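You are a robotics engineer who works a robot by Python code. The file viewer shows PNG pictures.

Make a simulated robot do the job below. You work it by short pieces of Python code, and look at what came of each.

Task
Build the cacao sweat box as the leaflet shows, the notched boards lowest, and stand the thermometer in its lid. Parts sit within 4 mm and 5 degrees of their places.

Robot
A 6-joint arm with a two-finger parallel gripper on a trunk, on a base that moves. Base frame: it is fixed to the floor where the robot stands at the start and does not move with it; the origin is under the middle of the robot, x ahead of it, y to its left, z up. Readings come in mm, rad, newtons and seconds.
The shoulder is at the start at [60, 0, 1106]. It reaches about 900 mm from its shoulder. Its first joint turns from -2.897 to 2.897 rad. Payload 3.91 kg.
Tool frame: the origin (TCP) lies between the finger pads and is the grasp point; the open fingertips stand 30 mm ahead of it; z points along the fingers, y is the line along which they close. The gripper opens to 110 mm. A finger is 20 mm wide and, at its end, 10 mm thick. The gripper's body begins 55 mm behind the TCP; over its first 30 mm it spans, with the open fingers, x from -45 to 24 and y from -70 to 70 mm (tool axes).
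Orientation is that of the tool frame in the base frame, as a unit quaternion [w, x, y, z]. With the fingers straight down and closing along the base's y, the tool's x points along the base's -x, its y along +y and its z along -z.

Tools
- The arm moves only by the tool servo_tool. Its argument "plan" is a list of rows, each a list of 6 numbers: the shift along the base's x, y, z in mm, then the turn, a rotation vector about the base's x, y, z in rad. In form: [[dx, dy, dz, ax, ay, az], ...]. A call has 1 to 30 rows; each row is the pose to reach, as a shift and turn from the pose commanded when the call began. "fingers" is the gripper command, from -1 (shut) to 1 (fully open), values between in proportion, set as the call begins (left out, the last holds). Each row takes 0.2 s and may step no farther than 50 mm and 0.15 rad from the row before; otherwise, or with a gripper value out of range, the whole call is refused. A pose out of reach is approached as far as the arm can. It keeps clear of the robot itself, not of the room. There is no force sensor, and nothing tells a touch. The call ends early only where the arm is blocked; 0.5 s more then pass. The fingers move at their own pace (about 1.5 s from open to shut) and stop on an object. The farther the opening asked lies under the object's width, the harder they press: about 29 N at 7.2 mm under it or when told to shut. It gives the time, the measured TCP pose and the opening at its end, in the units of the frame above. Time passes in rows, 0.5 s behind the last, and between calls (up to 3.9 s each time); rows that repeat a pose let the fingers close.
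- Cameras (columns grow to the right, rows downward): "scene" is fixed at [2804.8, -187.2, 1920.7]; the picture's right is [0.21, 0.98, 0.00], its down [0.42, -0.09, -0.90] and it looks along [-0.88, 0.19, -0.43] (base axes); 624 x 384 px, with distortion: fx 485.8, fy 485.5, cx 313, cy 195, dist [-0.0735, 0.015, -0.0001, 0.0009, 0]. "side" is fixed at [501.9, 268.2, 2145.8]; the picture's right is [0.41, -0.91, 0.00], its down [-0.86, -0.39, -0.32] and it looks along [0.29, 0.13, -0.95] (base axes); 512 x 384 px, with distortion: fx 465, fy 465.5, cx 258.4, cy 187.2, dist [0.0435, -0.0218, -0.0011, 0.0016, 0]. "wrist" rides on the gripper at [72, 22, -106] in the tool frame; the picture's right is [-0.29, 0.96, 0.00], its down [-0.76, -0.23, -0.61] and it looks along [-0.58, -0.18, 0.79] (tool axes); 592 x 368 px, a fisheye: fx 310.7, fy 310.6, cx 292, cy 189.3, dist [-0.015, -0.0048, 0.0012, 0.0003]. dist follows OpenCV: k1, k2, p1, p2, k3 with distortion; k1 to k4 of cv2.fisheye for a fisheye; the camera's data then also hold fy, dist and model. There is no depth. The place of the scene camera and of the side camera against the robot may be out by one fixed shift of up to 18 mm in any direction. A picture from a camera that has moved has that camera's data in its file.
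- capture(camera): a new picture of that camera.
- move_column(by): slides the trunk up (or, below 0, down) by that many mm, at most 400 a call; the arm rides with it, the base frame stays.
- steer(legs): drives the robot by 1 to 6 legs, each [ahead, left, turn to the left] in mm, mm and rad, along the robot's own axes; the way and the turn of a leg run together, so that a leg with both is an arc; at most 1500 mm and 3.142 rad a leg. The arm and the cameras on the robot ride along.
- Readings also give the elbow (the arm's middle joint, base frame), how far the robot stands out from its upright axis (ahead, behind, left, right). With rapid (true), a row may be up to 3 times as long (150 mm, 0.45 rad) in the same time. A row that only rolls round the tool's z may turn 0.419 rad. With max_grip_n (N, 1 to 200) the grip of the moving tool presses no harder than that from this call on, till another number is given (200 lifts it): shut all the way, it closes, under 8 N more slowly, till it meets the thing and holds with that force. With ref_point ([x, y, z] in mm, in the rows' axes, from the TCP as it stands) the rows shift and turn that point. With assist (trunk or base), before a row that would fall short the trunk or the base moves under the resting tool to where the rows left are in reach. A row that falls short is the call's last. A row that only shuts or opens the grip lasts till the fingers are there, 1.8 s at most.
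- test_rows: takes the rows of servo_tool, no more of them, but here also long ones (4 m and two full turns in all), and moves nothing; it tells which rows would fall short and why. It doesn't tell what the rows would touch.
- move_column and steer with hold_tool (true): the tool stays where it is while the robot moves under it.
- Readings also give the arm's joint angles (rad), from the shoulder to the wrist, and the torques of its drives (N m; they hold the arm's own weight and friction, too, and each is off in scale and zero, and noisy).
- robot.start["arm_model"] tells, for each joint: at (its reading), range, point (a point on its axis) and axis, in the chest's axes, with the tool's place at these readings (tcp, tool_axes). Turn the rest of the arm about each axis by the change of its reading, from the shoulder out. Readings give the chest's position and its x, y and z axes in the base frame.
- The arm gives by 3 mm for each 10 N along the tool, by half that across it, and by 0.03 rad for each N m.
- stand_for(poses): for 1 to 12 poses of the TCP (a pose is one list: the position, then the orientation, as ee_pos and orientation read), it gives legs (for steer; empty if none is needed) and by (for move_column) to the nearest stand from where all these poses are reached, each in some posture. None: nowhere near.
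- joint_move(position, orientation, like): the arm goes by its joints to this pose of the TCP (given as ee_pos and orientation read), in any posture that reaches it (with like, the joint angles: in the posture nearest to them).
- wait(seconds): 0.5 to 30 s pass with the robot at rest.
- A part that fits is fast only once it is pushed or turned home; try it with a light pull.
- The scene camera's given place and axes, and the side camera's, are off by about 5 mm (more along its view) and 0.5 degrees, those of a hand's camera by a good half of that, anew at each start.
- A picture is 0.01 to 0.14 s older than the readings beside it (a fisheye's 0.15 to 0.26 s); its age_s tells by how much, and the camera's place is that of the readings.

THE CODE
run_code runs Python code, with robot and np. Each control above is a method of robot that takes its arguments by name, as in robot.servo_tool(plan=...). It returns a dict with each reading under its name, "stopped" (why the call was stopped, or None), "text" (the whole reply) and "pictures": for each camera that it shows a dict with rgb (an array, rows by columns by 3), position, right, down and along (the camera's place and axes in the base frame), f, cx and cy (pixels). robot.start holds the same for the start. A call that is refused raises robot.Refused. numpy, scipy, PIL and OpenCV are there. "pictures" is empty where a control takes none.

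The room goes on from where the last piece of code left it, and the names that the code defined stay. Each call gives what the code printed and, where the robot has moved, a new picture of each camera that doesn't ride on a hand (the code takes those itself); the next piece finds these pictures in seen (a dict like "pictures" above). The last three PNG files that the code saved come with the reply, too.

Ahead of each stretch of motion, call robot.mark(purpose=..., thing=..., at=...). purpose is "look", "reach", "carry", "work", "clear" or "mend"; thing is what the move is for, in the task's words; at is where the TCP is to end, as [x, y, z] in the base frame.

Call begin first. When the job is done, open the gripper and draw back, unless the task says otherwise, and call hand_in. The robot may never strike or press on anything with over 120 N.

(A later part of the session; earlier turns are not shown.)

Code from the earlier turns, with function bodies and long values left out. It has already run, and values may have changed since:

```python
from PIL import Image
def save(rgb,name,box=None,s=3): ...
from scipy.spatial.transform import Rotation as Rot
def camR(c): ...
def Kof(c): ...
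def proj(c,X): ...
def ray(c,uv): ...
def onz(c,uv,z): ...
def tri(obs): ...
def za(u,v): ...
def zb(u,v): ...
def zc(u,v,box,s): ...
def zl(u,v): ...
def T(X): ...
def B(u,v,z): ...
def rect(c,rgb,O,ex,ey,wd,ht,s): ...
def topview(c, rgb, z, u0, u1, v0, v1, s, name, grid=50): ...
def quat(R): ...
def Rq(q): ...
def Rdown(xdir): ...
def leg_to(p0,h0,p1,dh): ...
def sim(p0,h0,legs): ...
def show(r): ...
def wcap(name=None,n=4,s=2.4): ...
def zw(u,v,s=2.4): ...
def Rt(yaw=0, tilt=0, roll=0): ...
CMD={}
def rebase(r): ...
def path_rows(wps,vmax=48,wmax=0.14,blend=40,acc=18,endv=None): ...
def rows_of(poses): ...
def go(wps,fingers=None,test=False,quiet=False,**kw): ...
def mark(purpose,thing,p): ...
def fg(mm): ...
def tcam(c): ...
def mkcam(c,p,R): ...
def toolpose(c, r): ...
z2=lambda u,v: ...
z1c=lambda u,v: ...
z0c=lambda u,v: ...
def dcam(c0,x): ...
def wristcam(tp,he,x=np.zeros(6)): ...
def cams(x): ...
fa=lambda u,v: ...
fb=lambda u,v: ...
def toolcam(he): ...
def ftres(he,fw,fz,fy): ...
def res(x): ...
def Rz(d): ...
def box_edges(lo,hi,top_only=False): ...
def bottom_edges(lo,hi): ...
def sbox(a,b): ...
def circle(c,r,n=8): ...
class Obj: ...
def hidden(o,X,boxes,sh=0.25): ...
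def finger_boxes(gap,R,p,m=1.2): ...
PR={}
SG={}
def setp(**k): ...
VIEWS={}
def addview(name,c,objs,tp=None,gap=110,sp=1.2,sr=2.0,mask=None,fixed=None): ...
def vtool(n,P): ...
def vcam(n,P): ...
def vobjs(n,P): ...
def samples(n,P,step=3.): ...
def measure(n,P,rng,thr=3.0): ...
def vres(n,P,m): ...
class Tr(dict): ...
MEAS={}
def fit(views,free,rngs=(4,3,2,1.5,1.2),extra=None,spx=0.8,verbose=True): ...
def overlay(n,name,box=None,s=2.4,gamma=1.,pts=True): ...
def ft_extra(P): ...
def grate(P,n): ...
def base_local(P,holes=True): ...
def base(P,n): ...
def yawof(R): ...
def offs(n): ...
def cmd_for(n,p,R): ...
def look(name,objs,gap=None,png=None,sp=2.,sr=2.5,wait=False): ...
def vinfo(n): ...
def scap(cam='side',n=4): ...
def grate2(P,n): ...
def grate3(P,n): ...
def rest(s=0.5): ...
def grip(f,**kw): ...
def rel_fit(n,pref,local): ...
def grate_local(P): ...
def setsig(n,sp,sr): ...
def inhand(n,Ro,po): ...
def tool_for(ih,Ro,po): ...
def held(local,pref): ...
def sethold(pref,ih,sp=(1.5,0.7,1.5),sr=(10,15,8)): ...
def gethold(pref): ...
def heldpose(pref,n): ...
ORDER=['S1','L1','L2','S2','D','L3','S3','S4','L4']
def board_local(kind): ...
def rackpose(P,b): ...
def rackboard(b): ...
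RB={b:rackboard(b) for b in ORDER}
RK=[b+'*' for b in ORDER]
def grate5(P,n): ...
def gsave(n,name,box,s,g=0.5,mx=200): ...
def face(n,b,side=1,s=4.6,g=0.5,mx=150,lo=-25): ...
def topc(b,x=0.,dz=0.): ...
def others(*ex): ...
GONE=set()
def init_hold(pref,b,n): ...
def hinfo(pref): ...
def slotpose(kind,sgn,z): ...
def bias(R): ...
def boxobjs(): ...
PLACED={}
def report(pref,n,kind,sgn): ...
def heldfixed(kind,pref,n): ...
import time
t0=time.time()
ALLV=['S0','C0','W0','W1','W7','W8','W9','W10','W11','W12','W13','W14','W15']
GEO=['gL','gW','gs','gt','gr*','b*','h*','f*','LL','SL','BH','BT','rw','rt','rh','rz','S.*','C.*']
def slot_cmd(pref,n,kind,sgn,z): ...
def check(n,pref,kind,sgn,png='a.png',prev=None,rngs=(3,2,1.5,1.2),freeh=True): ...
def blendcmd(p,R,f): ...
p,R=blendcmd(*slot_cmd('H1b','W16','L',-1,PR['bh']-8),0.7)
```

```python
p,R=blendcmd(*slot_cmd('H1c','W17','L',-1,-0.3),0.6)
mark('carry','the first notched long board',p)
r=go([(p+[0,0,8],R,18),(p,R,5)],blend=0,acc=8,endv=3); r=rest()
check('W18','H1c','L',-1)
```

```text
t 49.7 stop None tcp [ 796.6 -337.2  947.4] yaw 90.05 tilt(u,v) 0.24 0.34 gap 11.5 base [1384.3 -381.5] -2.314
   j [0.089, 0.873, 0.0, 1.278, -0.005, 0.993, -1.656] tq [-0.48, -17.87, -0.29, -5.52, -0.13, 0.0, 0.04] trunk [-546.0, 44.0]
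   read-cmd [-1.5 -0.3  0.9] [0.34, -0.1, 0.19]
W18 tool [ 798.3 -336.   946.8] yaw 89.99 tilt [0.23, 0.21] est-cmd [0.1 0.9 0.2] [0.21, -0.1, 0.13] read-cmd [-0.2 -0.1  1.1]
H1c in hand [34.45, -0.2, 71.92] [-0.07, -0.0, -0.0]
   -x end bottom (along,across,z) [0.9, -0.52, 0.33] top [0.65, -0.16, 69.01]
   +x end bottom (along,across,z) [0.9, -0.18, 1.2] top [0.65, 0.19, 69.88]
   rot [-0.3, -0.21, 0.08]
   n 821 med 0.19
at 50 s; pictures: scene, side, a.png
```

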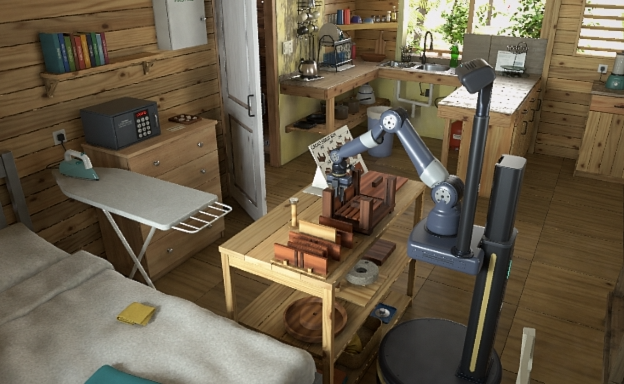

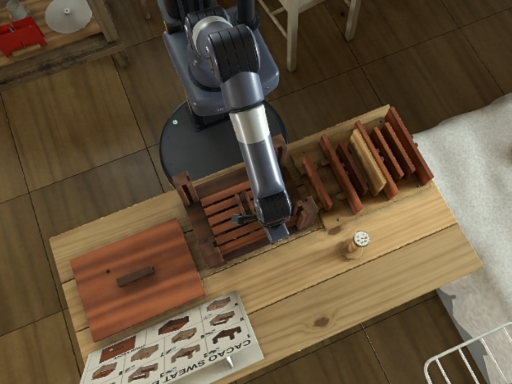

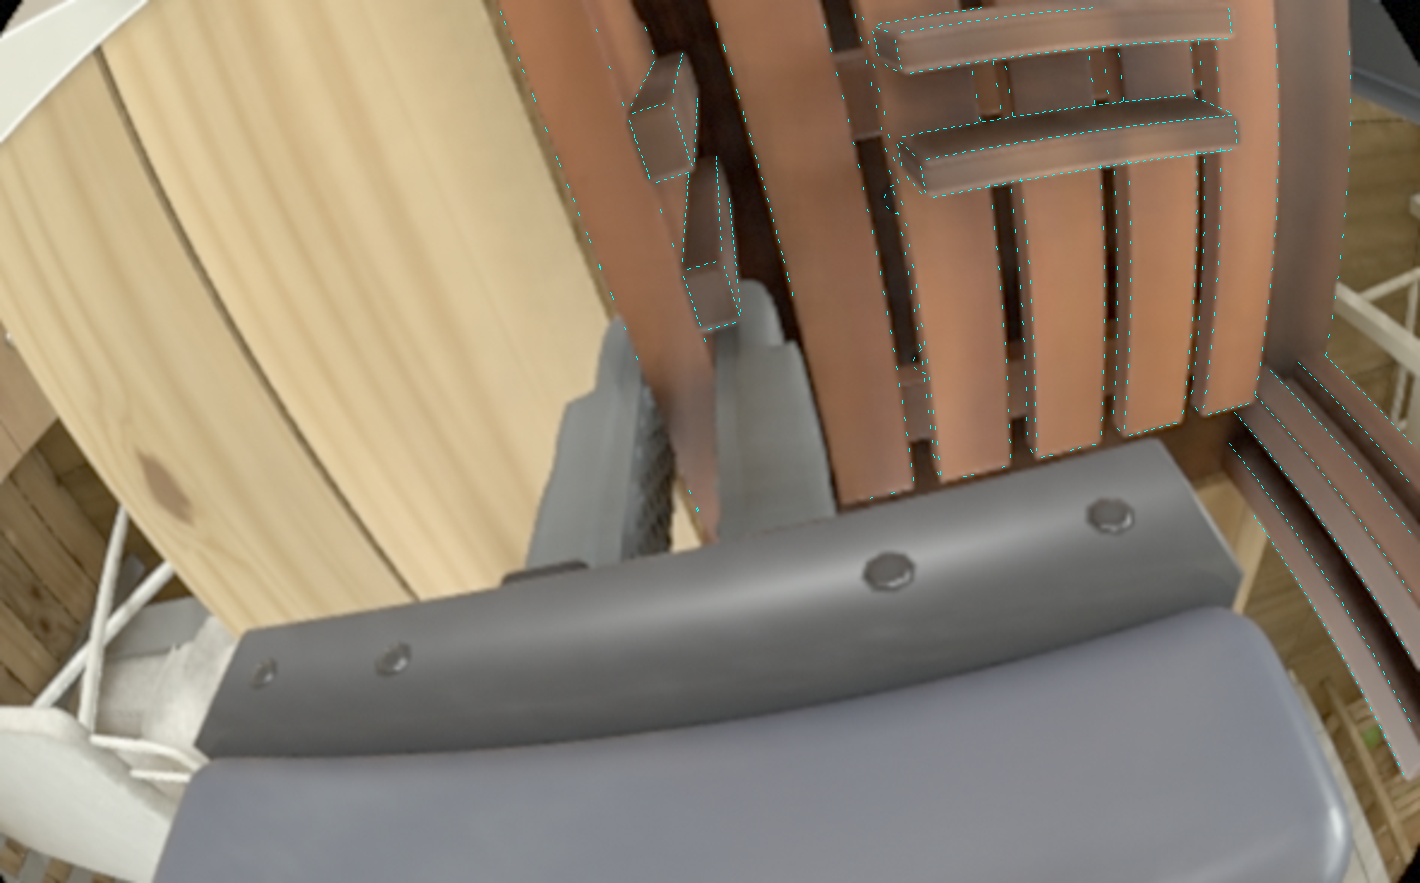

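```python
def placed(kind,name,sgn,z):
    setp(**{f'{name}.a':(0,1.2),f'{name}.c':(0,1),f'{name}.z':(0,0.4),f'{name}.y':(0,0.4),f'{name}.l':(0,0.8)})
    def f(P,n):
        Rb=Rz(P['byaw']); o=np.array([P['bu'],P['bv'],P['bz']+z])
        if kind=='L': Rs,ps=Rb@Rz(90 if sgn<0 else -90), o+Rb@np.array([sgn*(P['bW']/2-P['bso']),0,0])
        elif kind=='S': Rs,ps=Rb,o+Rb@np.array([0,sgn*(P['bL']/2-P['bso']),0])
        else: Rs,ps=Rb,o
        return Obj(*board_local(kind)(P),Rs@Rz(P[name+'.y'])@Rot.from_euler('x',P[name+'.l'],degrees=True).as_matrix(),ps+Rs@np.array([P[name+'.a'],P[name+'.c'],P[name+'.z']]))
    PLACED[name]=f
def release(thing,gap=23):
    mark('clear',thing,CMD['p']+[0,0,60]); return grip(fg(gap))
def grasp_cmd(b,x,depth=27):
    tgt=topc(b,x,-depth/2)+[0,0,30-depth/2]
    return tgt-[0,-1.5,0.8],Rot.from_rotvec(-np.radians([0.1,-0.3,0.25])).as_matrix()@Rt(PR[b+'y']*0.5)
release('the first notched long board'); placed('L','P1',-1,0)
p,R=grasp_cmd('L3',-34); print(p)
mark('reach','the second notched long board',p)
p0=CMD['p'].copy()
r=go([(p0+[0,0,45],CMD['R'],30),(p0+[5,-15,125],Rt(75)),(p+[0,40,150],Rt(3)),(p+[0,0,105],R),(p+[0,0,48],R,25),(p,R,14)],blend=30,endv=6,wmax=0.145); r=rest()
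look('W19',boxobjs()+others(),sp=1.0,sr=1.6)
fit(['W19'],['W19.*','L3*','S3*','S4*','L4*','Du','Dv','Dl','Dy'],rngs=(4,3,2,1.5,1.2)); vinfo('W19'); overlay('W19','a.png',gamma=0.6)
```

```text
t 50.7 stop None tcp [ 797.8 -337.1  947.4] yaw 90.05 tilt(u,v) 0.34 0.38 gap 22.6 base [1384.3 -381.5] -2.314
   j [0.087, 0.874, 0.0, 1.279, -0.007, 0.993, -1.655] tq [0.36, -18.22, -0.42, -5.55, 0.1, 0.02, -0.08] trunk [-546.0, 44.0]
   read-cmd [-0.4 -0.3  0.9]
[ 843.3 -703.4  921.6]
t 55.1 stop None tcp [ 842.8 -704.1  923.6] yaw -0.31 tilt(u,v) -0.21 0.09 gap 22.6 base [1384.3 -381.5] -2.314
   j [-0.592, 1.025, 0.0, 1.061, -0.002, 1.054, 0.599] tq [-0.04, -20.44, -0.29, -5.64, 0.01, -0.06, -0.06] trunk [-546.0, 44.0]
   read-cmd [-0.5 -0.7  2. ] [0.19, -0.09, -0.11]
{'W19': (592, 0.19)}
Du=872.54(3.00)  Dv=-669.42(1.06)  Dy=-0.15(0.17)  Dl=-1.42(0.53)  L3u=877.00(0.32)  L3v=-704.33(0.45)  L3y=-0.09(0.16)  L3l=0.35(0.31)  S3u=877.48(3.00)  S3v=-742.09(0.38)  S3y=-0.11(0.15)  S3l=-0.08(0.16)  S4u=877.23(1.15)  S4v=-778.72(0.88)  S4y=-0.19(0.17)  S4l=0.52(0.62)  L4u=876.43(0.48)  L4v=-813.16(1.04)  L4y=-0.15(0.20)  L4l=2.72(0.77)  W19.0=0.38(0.32)  W19.1=-1.55(0.31)  W19.2=0.89(0.27)  W19.3=-1.58(0.95)  W19.4=-0.45(1.17)  W19.5=0.25(1.06)
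W19 tool [ 844.  -705.3  924. ] yaw -0.30 tilt [-0.19, -0.03] est-cmd [ 0.6 -1.9  2.4] [0.07, -0.11, -0.1] read-cmd [ 0.2 -0.4  1.5]
at 56 s; pictures: scene, side, a.png
```

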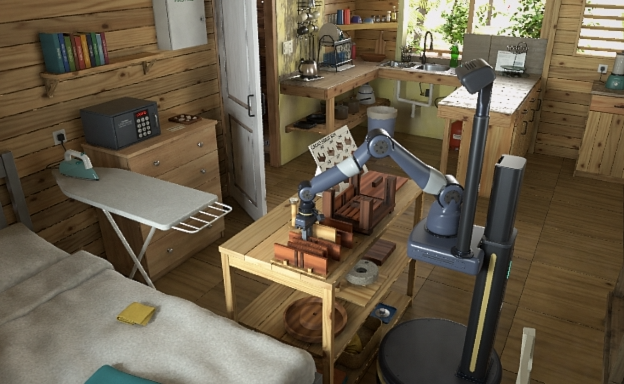

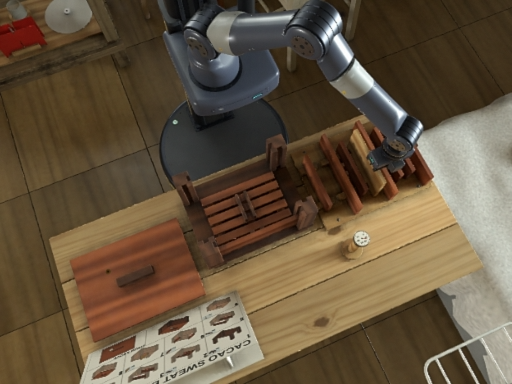

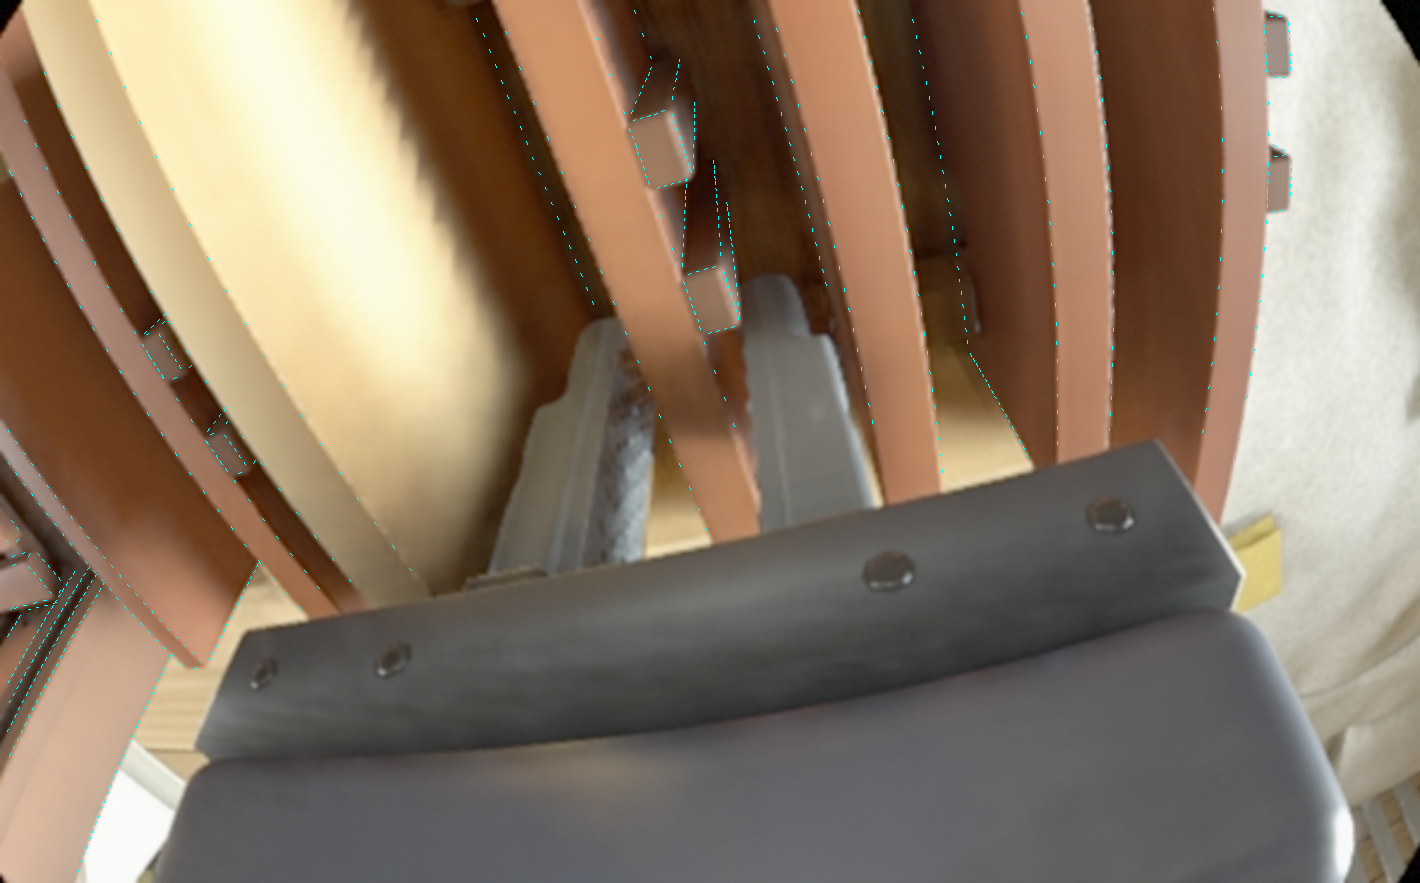

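```python
VIEWS['W19']['img']=wcap(n=12)['rgbf']
Image.fromarray(np.vstack([face('W19','S4',mx=110),face('W12','S2',mx=110),face('W19','S3',mx=110)])).save('b.png')
r=grip(-1)
init_hold('H2','L3','W19'); GONE.add('L3')
look('W20',[held(board_local('L'),'H2')]+boxobjs()+others(),sp=1.0,sr=1.6)
for j in range(6): PR[f'W20.{j}']=PR[f'W19.{j}']
fit(['W20'],['W20.*','H2.*'],rngs=(3,2,1.5,1.2),verbose=False); vinfo('W20'); hinfo('H2')
pS,RS=tool_for(gethold('H2'),*slotpose('L',1,PR['bh']+5)); print(pS)
mark('carry','the second notched long board',pS-[0,0,145])
r=go([(CMD['p']+[0,0,25],CMD['R'],14),(np.r_[CMD['p'][:2],1065],CMD['R'])])
sc=scap('scene'); save(sc.astype(np.uint8),'a.png',(260,165,380,285),9)
look('W21',[held(board_local('L'),'H2')]+boxobjs()+others(),sp=3,sr=4)
fit(['W21'],['W21.*'],rngs=(4,3,2,1.5),verbose=False)
Image.fromarray(np.vstack([face('W21','S4',mx=130),face('W21','S3',mx=130),face('W21','S2',-1,mx=130)])).save('c.png')
```

```text
t 56.1 stop None tcp [ 843.4 -704.8  922.4] yaw -0.31 tilt(u,v) -0.16 0.20 gap 11.5 base [1384.3 -381.5] -2.314
   j [-0.59, 1.026, 0.0, 1.059, -0.003, 1.054, 0.597] tq [-0.02, -20.29, -0.46, -5.96, 0.04, 0.04, -0.04] trunk [-546.0, 44.0]
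   read-cmd [ 0.1 -1.4  0.8]
before closing [33.3 -1.2 73.2] [0.38, 0.19, -0.21]
W20 tool [ 843.5 -704.9  922.9] yaw -0.29 tilt [-0.13, 0.04] est-cmd [ 0.2 -1.5  1.4] [0.14, -0.17, -0.09] read-cmd [ 0.  -1.3  0.4]
H2 in hand [33.73, -0.28, 72.21] [-0.02, 0.17, -0.04]
[ 987.7 -268.9 1091.6]
t 57.7 stop None tcp [ 843.5 -704.2 1067.5] yaw -0.31 tilt(u,v) -0.27 0.24 gap 11.5 base [1384.3 -381.5] -2.314
   j [-0.592, 0.838, 0.0, 0.942, -0.003, 1.36, 0.599] tq [-0.37, -19.29, -0.14, -6.92, 0.02, -0.02, 0.01] trunk [-546.0, 44.0]
   read-cmd [ 0.2 -0.8  2.5] [0.34, -0.03, -0.11]
at 58 s; pictures: scene, side, b.png, a.png, c.png
```

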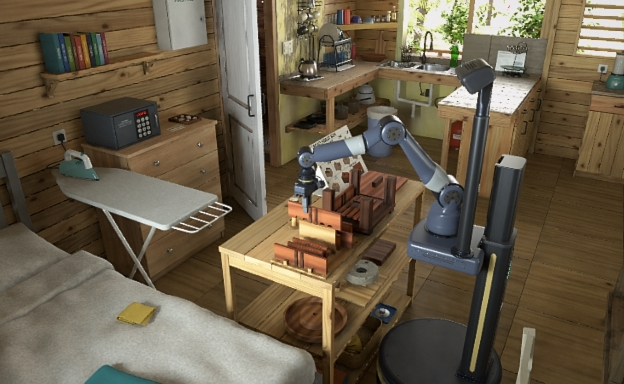

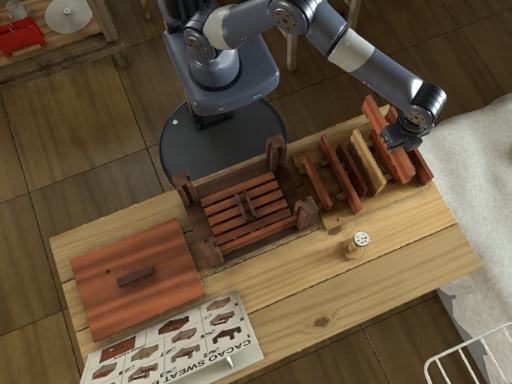

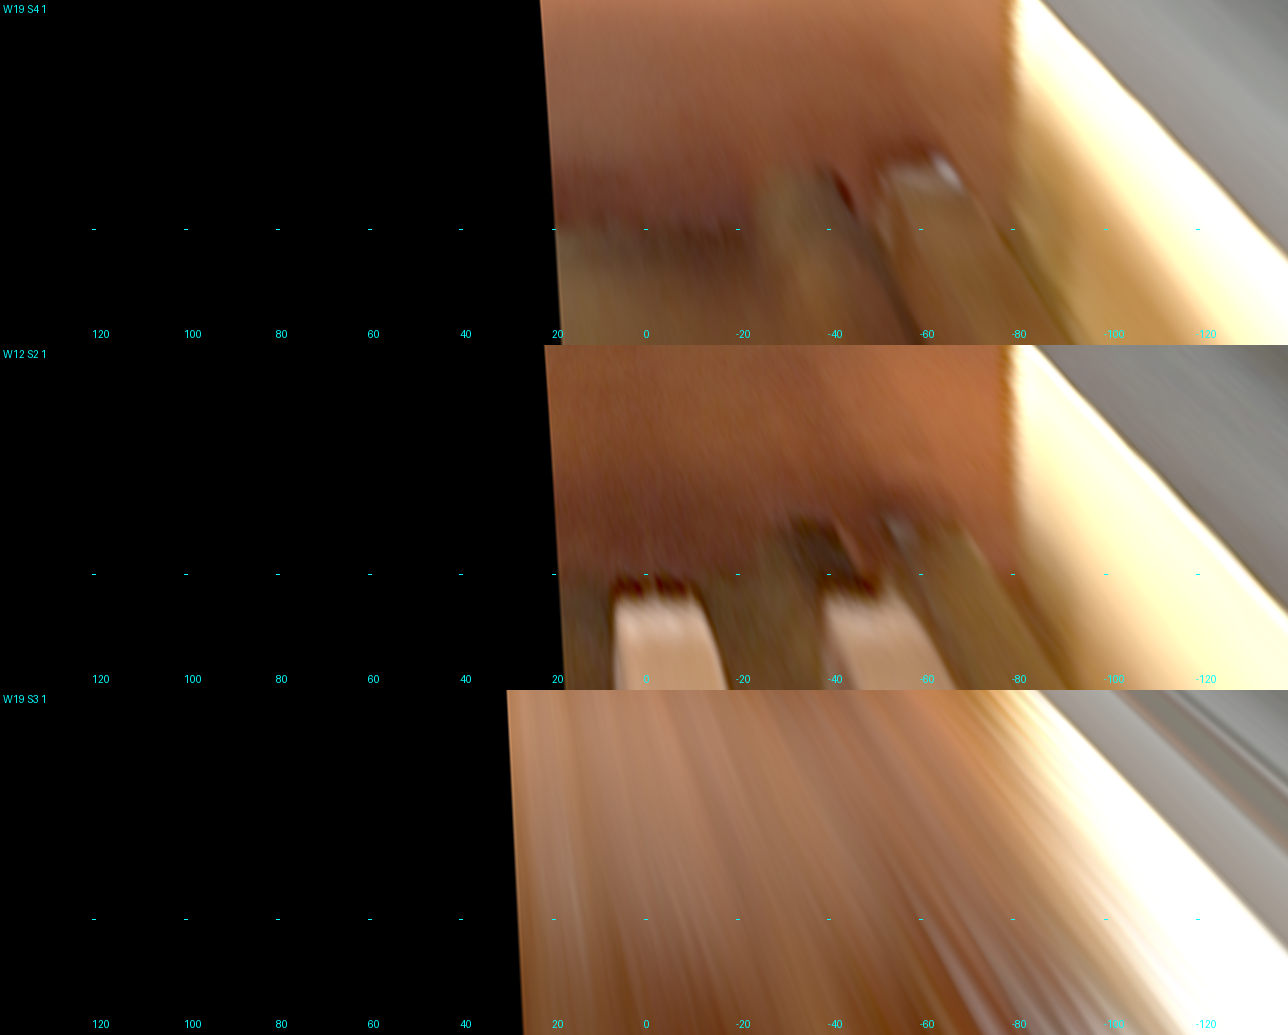

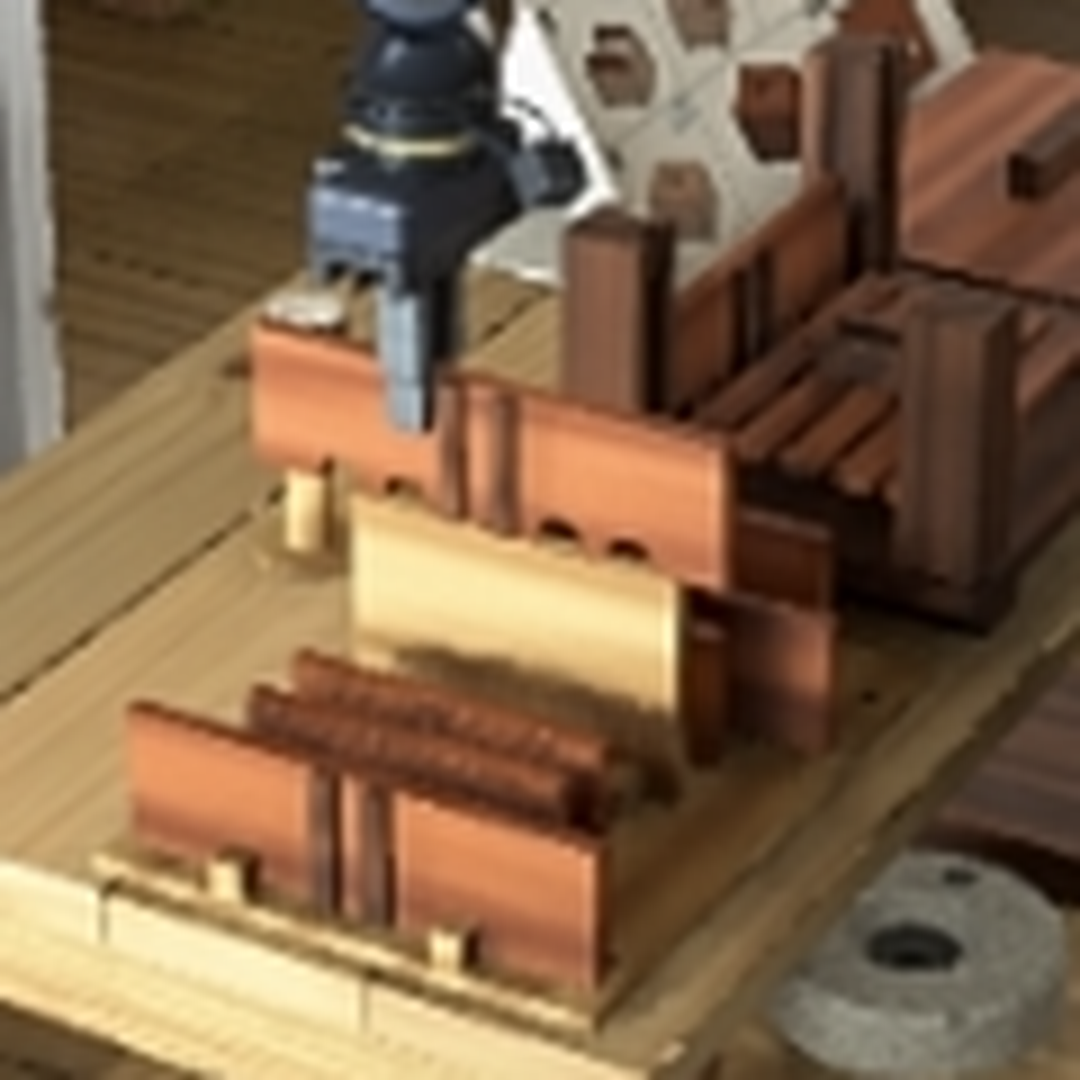

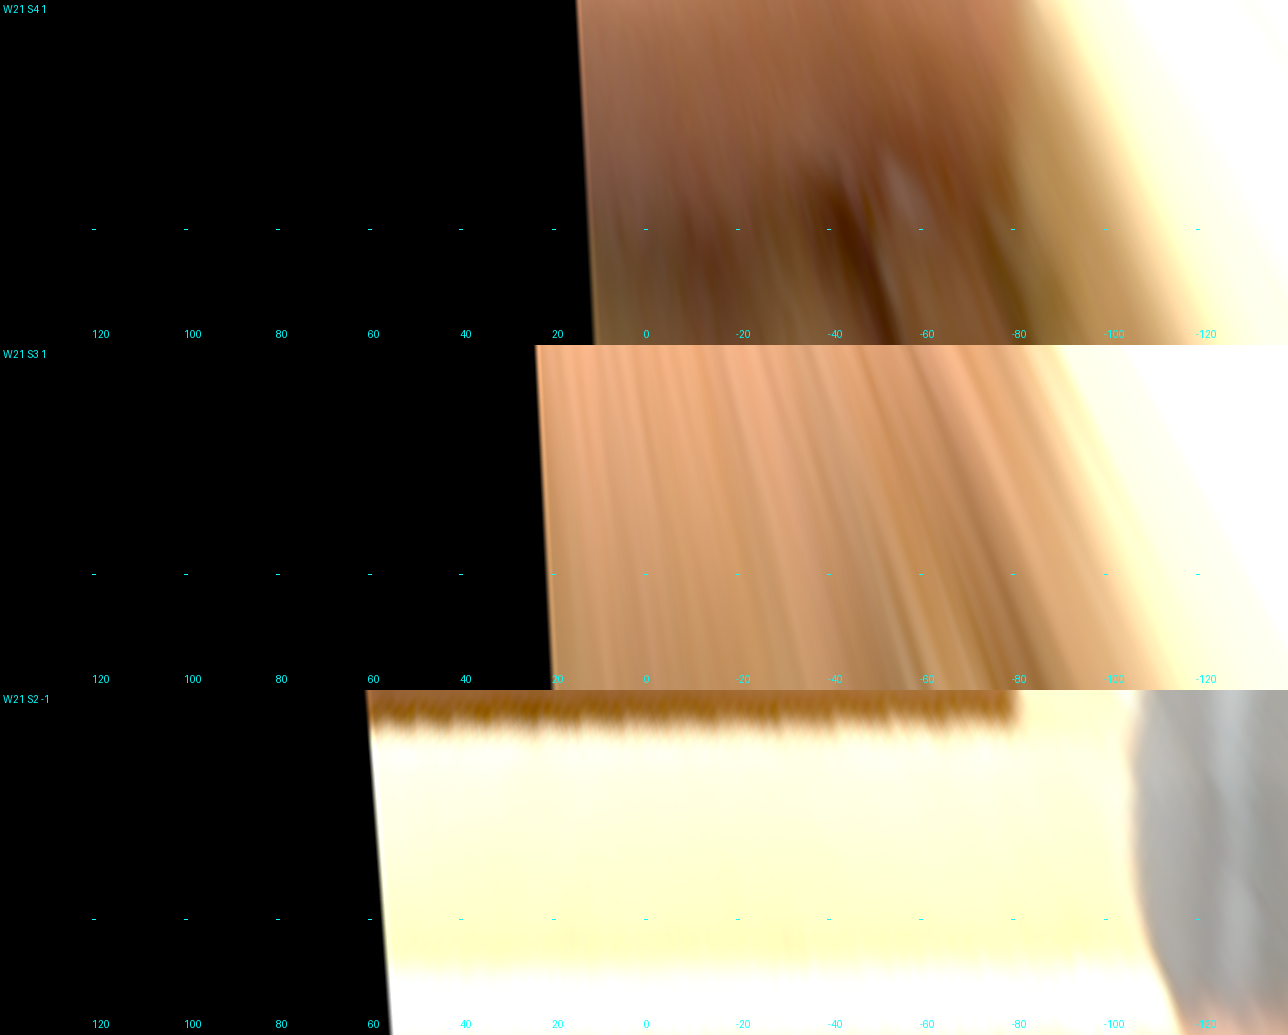

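```python
pC=pS-[0.3,-0.8,0.5]; RC=Rot.from_rotvec(-np.radians([0.15,-0.1,0.05])).as_matrix()@RS
wps=[((860,-660,1110),Rt(-8)),(pC+[-4,-15,17],RC),(pC,RC,12)]
t=go(wps,test=True)
if 'every row' in t['text']:
    r=go(wps,blend=24,endv=5,wmax=0.145); r=rest()
    sethold('H2b',gethold('H2'),sp=(0.7,0.3,0.7),sr=(3,10,2.5))
    check('W22','H2b','L',1,rngs=(4,3,2,1.5,1.2))
```

```text
16 rows: every row is in reach
t 61.7 stop None tcp [ 987.4 -268.4 1091.8] yaw -90.16 tilt(u,v) 0.19 -0.17 gap 11.5 base [1384.3 -381.5] -2.314
   j [0.335, 0.25, 0.0, 1.756, 0.002, 1.14, 1.239] tq [-0.69, -9.44, -0.22, -6.53, 0.04, -0.06, 0.01] trunk [-546.0, 44.0]
   read-cmd [ 0.  -0.3  0.7] [-0.19, -0.27, 0.02]
W22 tool [ 987.3 -268.3 1090.2] yaw -90.19 tilt [0.2, -0.1] est-cmd [-0.1 -0.2 -0.9] [-0.11, -0.28, -0.0] read-cmd [0.1 0.4 0.1]
H2b in hand [34.1, -0.29, 71.99] [-0.04, 0.29, -0.07]
   -x end bottom (along,across,z) [0.1, -0.12, 143.26] top [-0.36, -0.31, 211.94]
   +x end bottom (along,across,z) [0.1, -0.24, 144.87] top [-0.36, -0.44, 213.55]
   rot [0.16, -0.38, -0.03]
   n 723 med 0.19
at 62 s; pictures: scene, side, a.png
```

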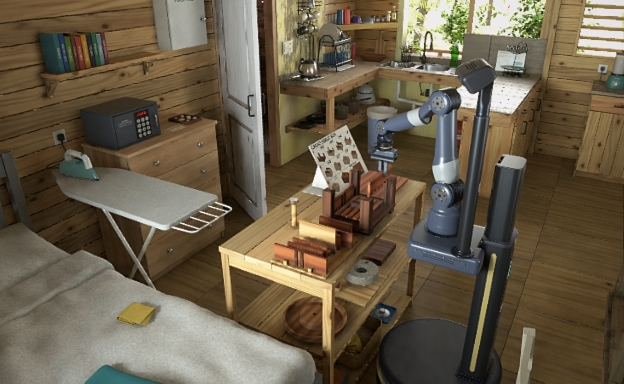

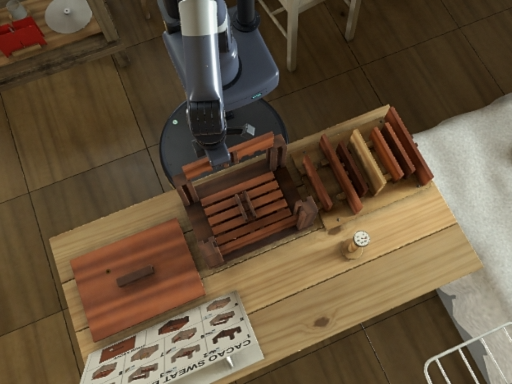

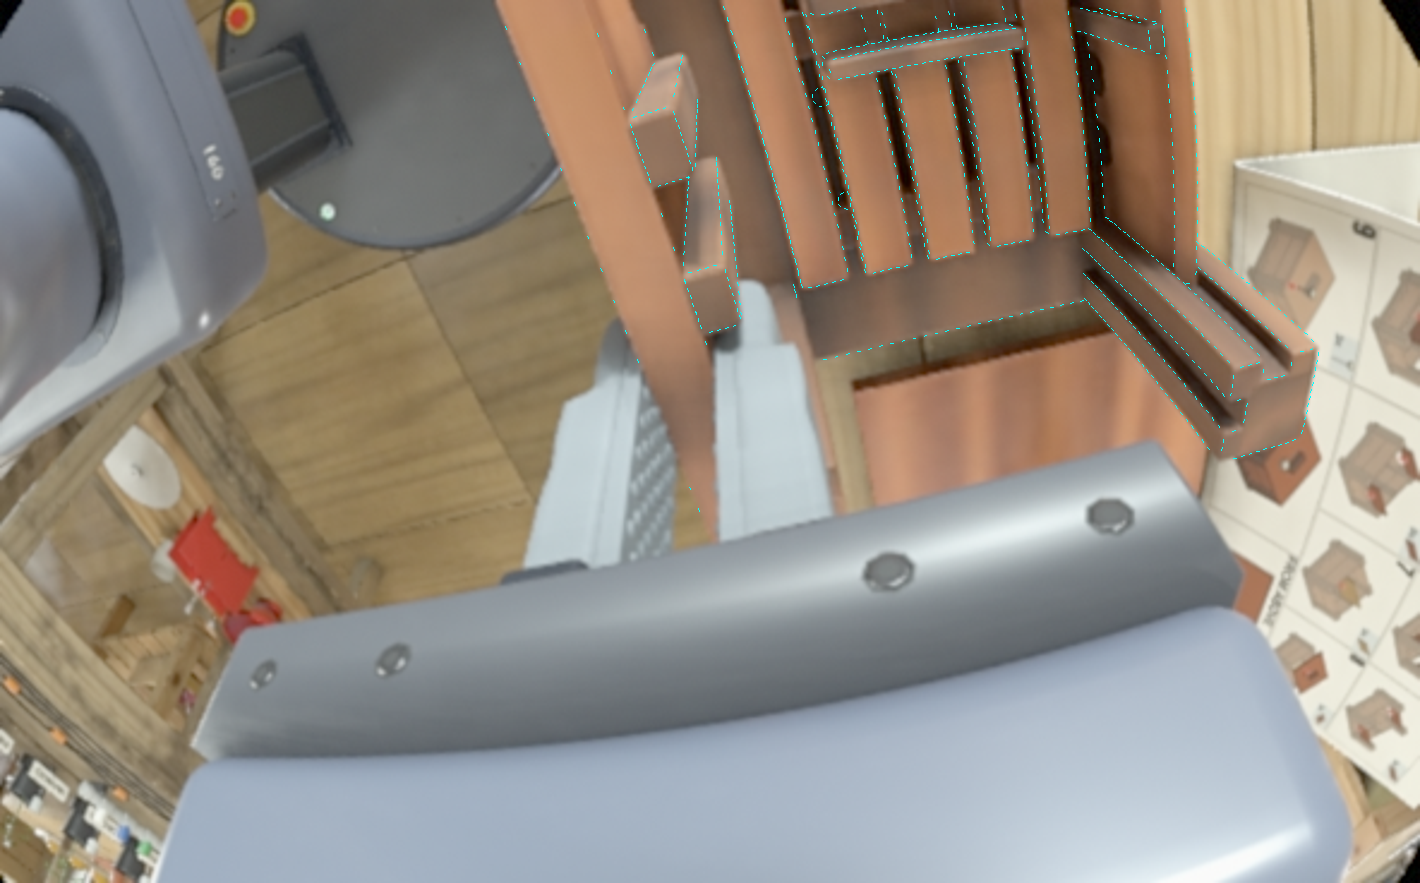

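```python
NV=[22]
def nv(): NV[0]+=1; return f'W{NV[0]}'
def bottom_err(pref,n,kind,sgn):
    Ro,po=heldpose(pref,n); Rs,ps=slotpose(kind,sgn,0); L=PR[kind+'L']/2
    return np.array([Rs.T@(po+Ro@[x,0,0]-ps)-[x,0,0] for x in(-L,L)])
def insert(pref,n,kind,sgn,zf,f=0.8,png='a.png',ztop=None):
    ztop=ztop or PR['bh']
    z0=bottom_err(pref,n,kind,sgn)[:,2].min()
    p,R=blendcmd(*slot_cmd(pref,n,kind,sgn,ztop-8),f)
    r=go([(p+[0,0,max(9.8,min(z0-ztop+7,10.5))],R,2),(p,R,4)],blend=0,quiet=True); r=rest()
    p2=pref+'i'; sethold(p2,gethold(pref),sp=(0.7,0.3,0.7),sr=(3,15,3)); n2=nv()
    check(n2,p2,kind,sgn,png=png)
    e=bottom_err(p2,n2,kind,sgn)
    if e[:,2].max()>ztop-5: print('NOT IN'); return None
    p,R=blendcmd(*slot_cmd(p2,n2,kind,sgn,zf-0.5),0.6)
    r=go([(p+[0,0,8],R,18),(p,R,5)],blend=0,acc=8,endv=3); r=rest()
    n3=nv(); check(n3,p2,kind,sgn,png=png); return n3
insert('H2b','W22','L',1,0,f=0.6)
```

```text
W23 tool [ 987.7 -269.  1079. ] yaw -90.20 tilt [-0.01, 0.39] est-cmd [ 0.1 -0.6 -0.3] [0.14, -0.16, -0.03] read-cmd [ 0.5 -0.8  0.6]
H2bi in hand [34.24, -0.25, 71.84] [-0.05, 0.33, -0.09]
   -x end bottom (along,across,z) [0.29, -0.06, 132.86] top [0.36, 0.02, 201.55]
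   +x end bottom (along,across,z) [0.29, -0.12, 132.64] top [0.36, -0.04, 201.32]
   rot [-0.07, 0.05, -0.01]
   n 725 med 0.19
t 66.1 stop None tcp [ 987.1 -269.8  947.7] yaw -90.27 tilt(u,v) 0.02 0.25 gap 11.5 base [1384.3 -381.5] -2.314
   j [0.33, 0.545, 0.0, 1.913, -0.005, 0.682, 1.248] tq [-0.51, -10.4, -0.52, -3.96, -0.21, -0.44, 0.15] trunk [-546.0, 44.0]
   read-cmd [-0.5 -1.6  1.6] [0.04, -0.16, -0.11]
W24 tool [ 987.2 -269.4  947.5] yaw -90.26 tilt [0.02, 0.28] est-cmd [-0.4 -1.2  1.4] [0.06, -0.15, -0.1] read-cmd [ 0.3 -0.9  1.8]
H2bi in hand [34.12, -0.27, 71.49] [-0.16, 0.28, -0.17]
   -x end bottom (along,across,z) [0.69, -0.52, 1.58] top [0.69, -0.35, 70.27]
   +x end bottom (along,across,z) [0.69, -0.53, 1.58] top [0.69, -0.36, 70.26]
   rot [-0.15, 0.0, -0.0]
   n 794 med 0.16
at 67 s; pictures: scene, side, a.png
```

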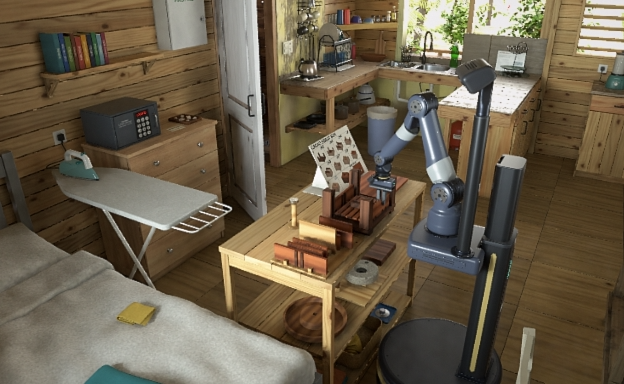

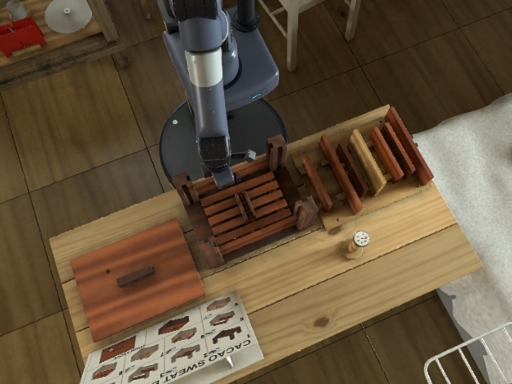

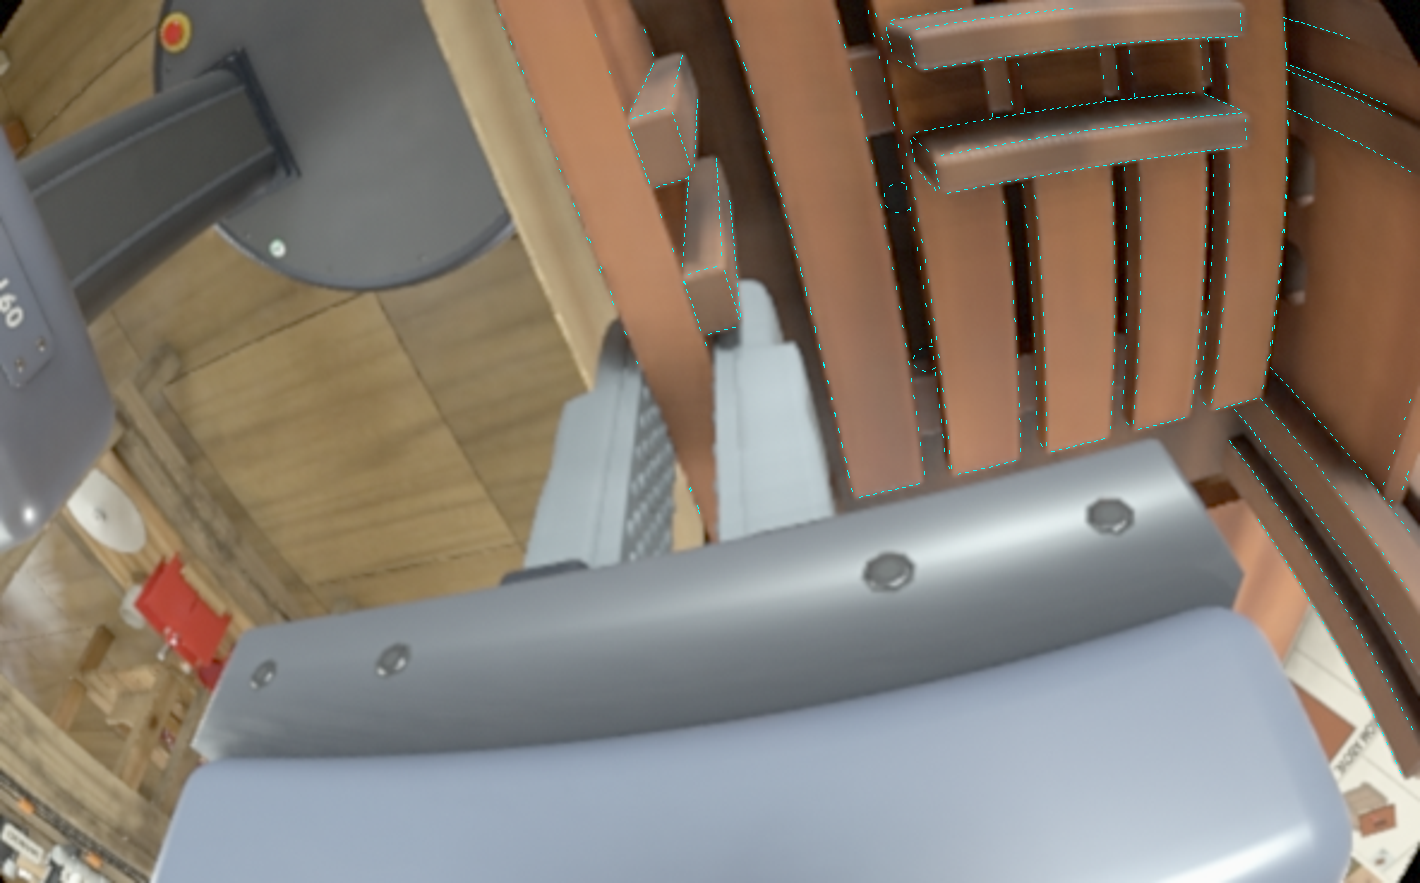

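```python
top=PR['rz']+PR['BH']; PR['DH']+=70-PR['BH']; PR['BH']=70.; PR['rz']=top-70; SG['BH']=(70,0.2)
# restore the rack boards' poses from all views
def refit_rack(vs):
    fit(vs,[b+'*' for b in ORDER if b!='D']+['Du','Dv','Dl','Dy','DL','DH','DT','SL','LL','rz']+[n+'.*' for n in vs if n[0]=='W'],rngs=(2,1.5,1.2),verbose=False)
    print({b:tuple(round(float(PR[b+k]),1) for k in 'uvyl') for b in ORDER if b not in GONE},{k:round(float(PR[k]),1) for k in['LL','SL','DL','DH','DT','rz']})
refit_rack(['S0','C0','W9','W11','W12','W14','W19','W21'])
release('the second notched long board'); placed('L','P2',1,0)
def fetch(b,x,thing,yaw0,depth=27,zup=1072):
    p,R=grasp_cmd(b,x,depth); mark('reach',thing,p); p0=CMD['p'].copy()
    zz=max(zup,p0[2]+55); d=p-p0
    wps=[(p0+[0,0,42],CMD['R'],30),(np.r_[p0[:2]+d[:2]*0.08,zz],Rt(yaw0*0.8)),(np.r_[p[0],p[1]+35,max(zz,p[2]+120)],Rt(yaw0*0.03)),(p+[0,0,100],R),(p+[0,0,48],R,25),(p,R,14)]
    r=go(wps,blend=30,endv=6,wmax=0.145); r=rest(); n=nv()
    look(n,boxobjs()+others(),sp=1.0,sr=1.6)
    fit([n],[n+'.*'],rngs=(4,3,2,1.5),verbose=False)
    keep={k:SG[k] for k in(b+'u',b+'v',b+'l',b+'y')}
    for k,s in zip(keep,(1,0.7,0.3,0.2)): SG[k]=(PR[k],s)
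    fit([n],[n+'.*']+list(keep),rngs=(1.5,1.2),verbose=False); SG.update(keep)
    vinfo(n); overlay(n,'a.png',gamma=0.6); print(b,[round(float(PR[k]),2) for k in keep],'top in tool',(vtool(n,PR)[1].T@(topc(b)-vtool(n,PR)[0])).round(2).tolist(),'med',np.median(np.abs(vres(n,PR,MEAS[n]))).round(2))
    return n
n=fetch('S2',33,'the first notched short board',-90)
```

```text
{'S1': (877.9, -520.1, -0.1, -0.4), 'L2': (877.8, -594.2, -0.1, -0.7), 'S2': (877.8, -631.1, -0.1, -0.5), 'D': (871.7, -667.5, -0.2, -0.1), 'S3': (877.4, -742.1, -0.0, -0.2), 'S4': (877.1, -779.0, -0.1, 0.0), 'L4': (877.3, -814.8, 0.0, 0.7)} {'LL': 240.5, 'SL': 161.1, 'DL': 173.3, 'DH': 118.5, 'DT': 10.5, 'rz': 849.3}
t 67.2 stop None tcp [ 987.6 -268.5  945.6] yaw -90.27 tilt(u,v) 0.02 0.25 gap 22.7 base [1384.3 -381.5] -2.314
   j [0.332, 0.55, 0.0, 1.915, -0.005, 0.675, 1.246] tq [-0.32, -12.43, -0.24, -3.64, -0.08, -0.06, 0.0] trunk [-546.0, 44.0]
   read-cmd [ 0.  -0.3 -0.5]
t 71.6 stop None tcp [ 909.2 -631.5  920.8] yaw -0.42 tilt(u,v) 0.06 -0.15 gap 22.7 base [1384.3 -381.5] -2.314
   j [-0.538, 0.827, 0.0, 1.473, 0.003, 0.838, 0.545] tq [-0.88, -16.58, -0.56, -5.34, 0.07, -0.03, 0.01] trunk [-546.0, 44.0]
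   read-cmd [-1.6 -2.3 -0.7] [-0.05, -0.36, -0.12]
W25 tool [ 910.  -631.3  921.7] yaw -0.38 tilt [-0.06, -0.14] est-cmd [-0.8 -2.2  0.2] [-0.04, -0.24, -0.08] read-cmd [-1.1 -2.6 -0.3]
S2 [877.9, -631.04, -0.49, -0.09] top in tool [-32.1, -0.66, 2.45] med 0.2
at 72 s; pictures: scene, side, a.png
```

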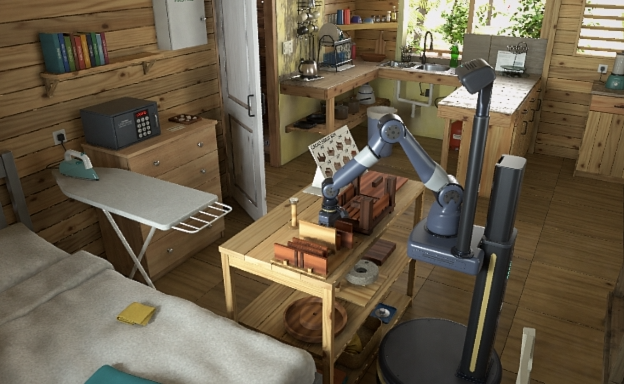

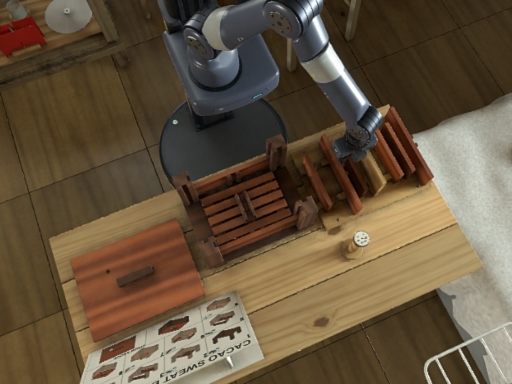

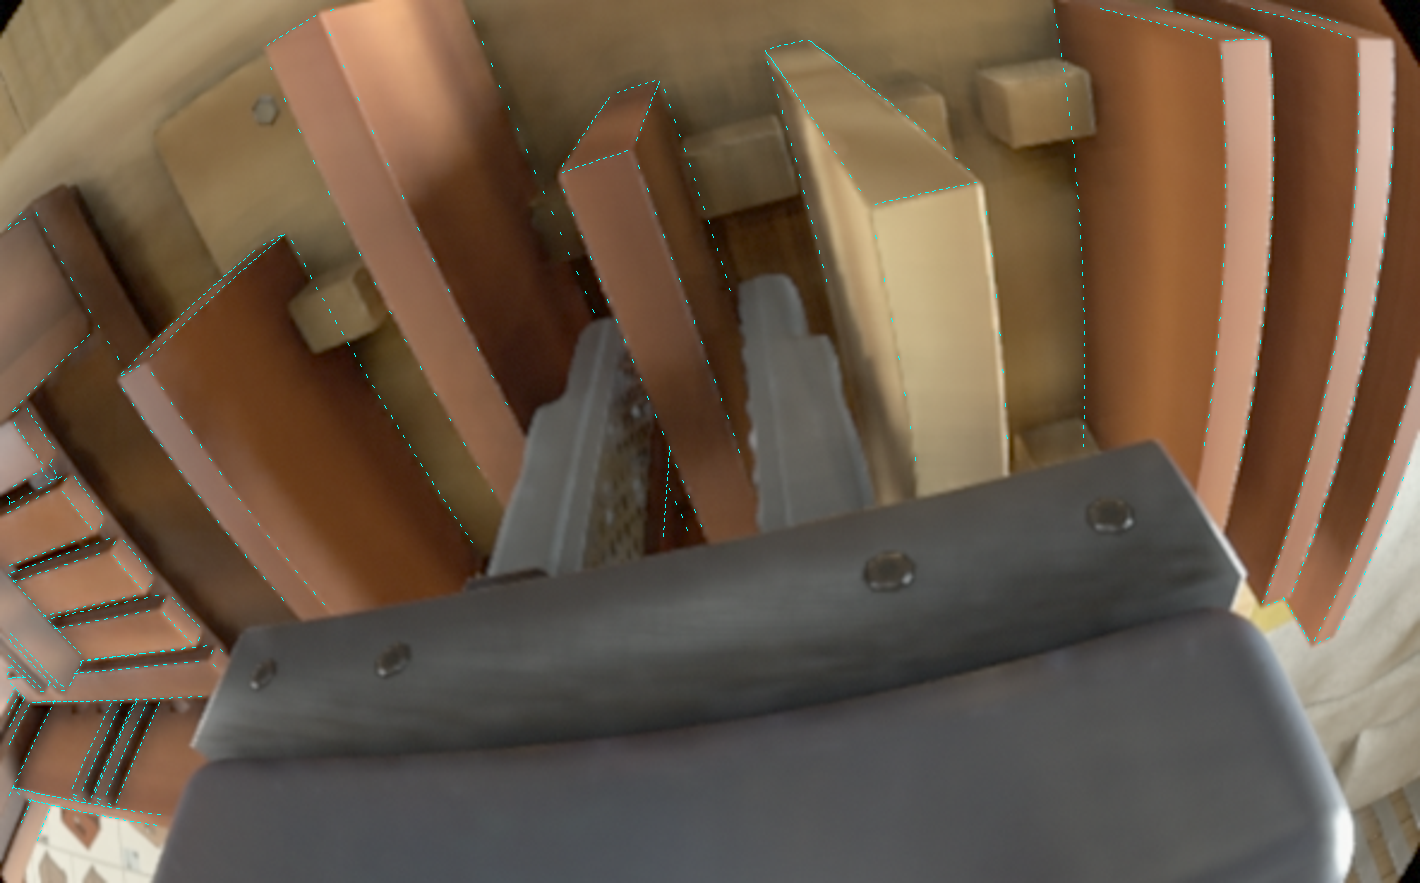

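```python
def take(b,n,pref):
    r=grip(-1); init_hold(pref,b,n); GONE.add(b); n2=nv()
    look(n2,[held(board_local(b[0]),pref)]+boxobjs()+others(),sp=1.0,sr=1.6)
    for j in range(6): PR[f'{n2}.{j}']=PR[f'{n}.{j}']
    fit([n2],[n2+'.*',pref+'.*'],rngs=(3,2,1.5,1.2),verbose=False); hinfo(pref); return r['finger_gap']
def carry(pref,kind,sgn,thing,zf,rb=(0.1,-0.2,0.05),pb=(0,-0.8,0.3),hov=5):
    pS,RS=tool_for(gethold(pref),*slotpose(kind,sgn,PR['bh']+hov))
    mark('carry',thing,pS-[0,0,PR['bh']+hov-zf])
    pC=pS-pb; RC=Rot.from_rotvec(-np.radians(rb)).as_matrix()@RS; p0=CMD['p'].copy(); zz=pC[2]+18
    wps=[(p0+[0,0,25],CMD['R'],14),(np.r_[p0[:2],zz+(6 if p0[1]>-600 else 0)],CMD['R']),(np.r_[pC[0]+(p0[0]-pC[0])*0.04,pC[1]-12,zz],RC),(pC,RC,12)]
    r=go(wps,blend=30,endv=5,wmax=0.145); r=rest()
    p2=pref+'b'; sethold(p2,gethold(pref),sp=(0.7,0.3,0.7),sr=(3,10,2.5)); n=nv()
    check(n,p2,kind,sgn,rngs=(4,3,2,1.5,1.2)); return p2,n
g=take('S2',n,'H3')
if 10<g<13: p2,n=carry('H3','S',1,'the first notched short board',0)
save(scap('scene').astype(np.uint8),'b.png',(300,130,420,250),8)
```

```text
t 73.5 stop None tcp [ 909.9 -631.4  922.3] yaw -0.42 tilt(u,v) 0.06 -0.15 gap 11.5 base [1384.3 -381.5] -2.314
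   j [-0.539, 0.826, 0.0, 1.475, 0.003, 0.84, 0.545] tq [-0.02, -17.2, -0.45, -5.03, 0.06, 0.04, -0.06] trunk [-546.0, 44.0]
   read-cmd [-0.9 -2.2  0.8]
before closing [-32.   -0.2  72.4] [-0.35, 0.06, -0.29]
H3 in hand [-32.24, -0.1, 72.51] [-0.01, 0.0, -0.08]
t 78.3 stop None tcp [ 925.4 -167.8 1090.5] yaw -0.42 tilt(u,v) 0.21 -0.09 gap 11.5 base [1384.3 -381.5] -2.314
   j [0.501, 0.49, 0.0, 1.433, 0.002, 1.22, -0.494] tq [-0.55, -14.09, -0.48, -6.54, -0.01, 0.02, 0.03] trunk [-546.0, 44.0]
   read-cmd [-0.1 -1.1 -1. ] [-0.01, -0.41, -0.2]
W27 tool [ 925.2 -168.1 1090.8] yaw -0.38 tilt [0.03, -0.17] est-cmd [-0.3 -1.4 -0.7] [-0.08, -0.23, -0.16] read-cmd [ 0.9 -1.4 -0.5]
H3b in hand [-32.2, -0.14, 72.67] [0.01, -0.15, -0.13]
   -x end bottom (along,across,z) [-0.18, -0.44, 144.08] top [-0.03, -0.25, 214.08]
   +x end bottom (along,across,z) [-0.18, -0.88, 143.74] top [-0.03, -0.69, 213.74]
   rot [-0.16, 0.12, -0.16]
   n 1081 med 0.24
at 79 s; pictures: scene, side, a.png, b.png
```

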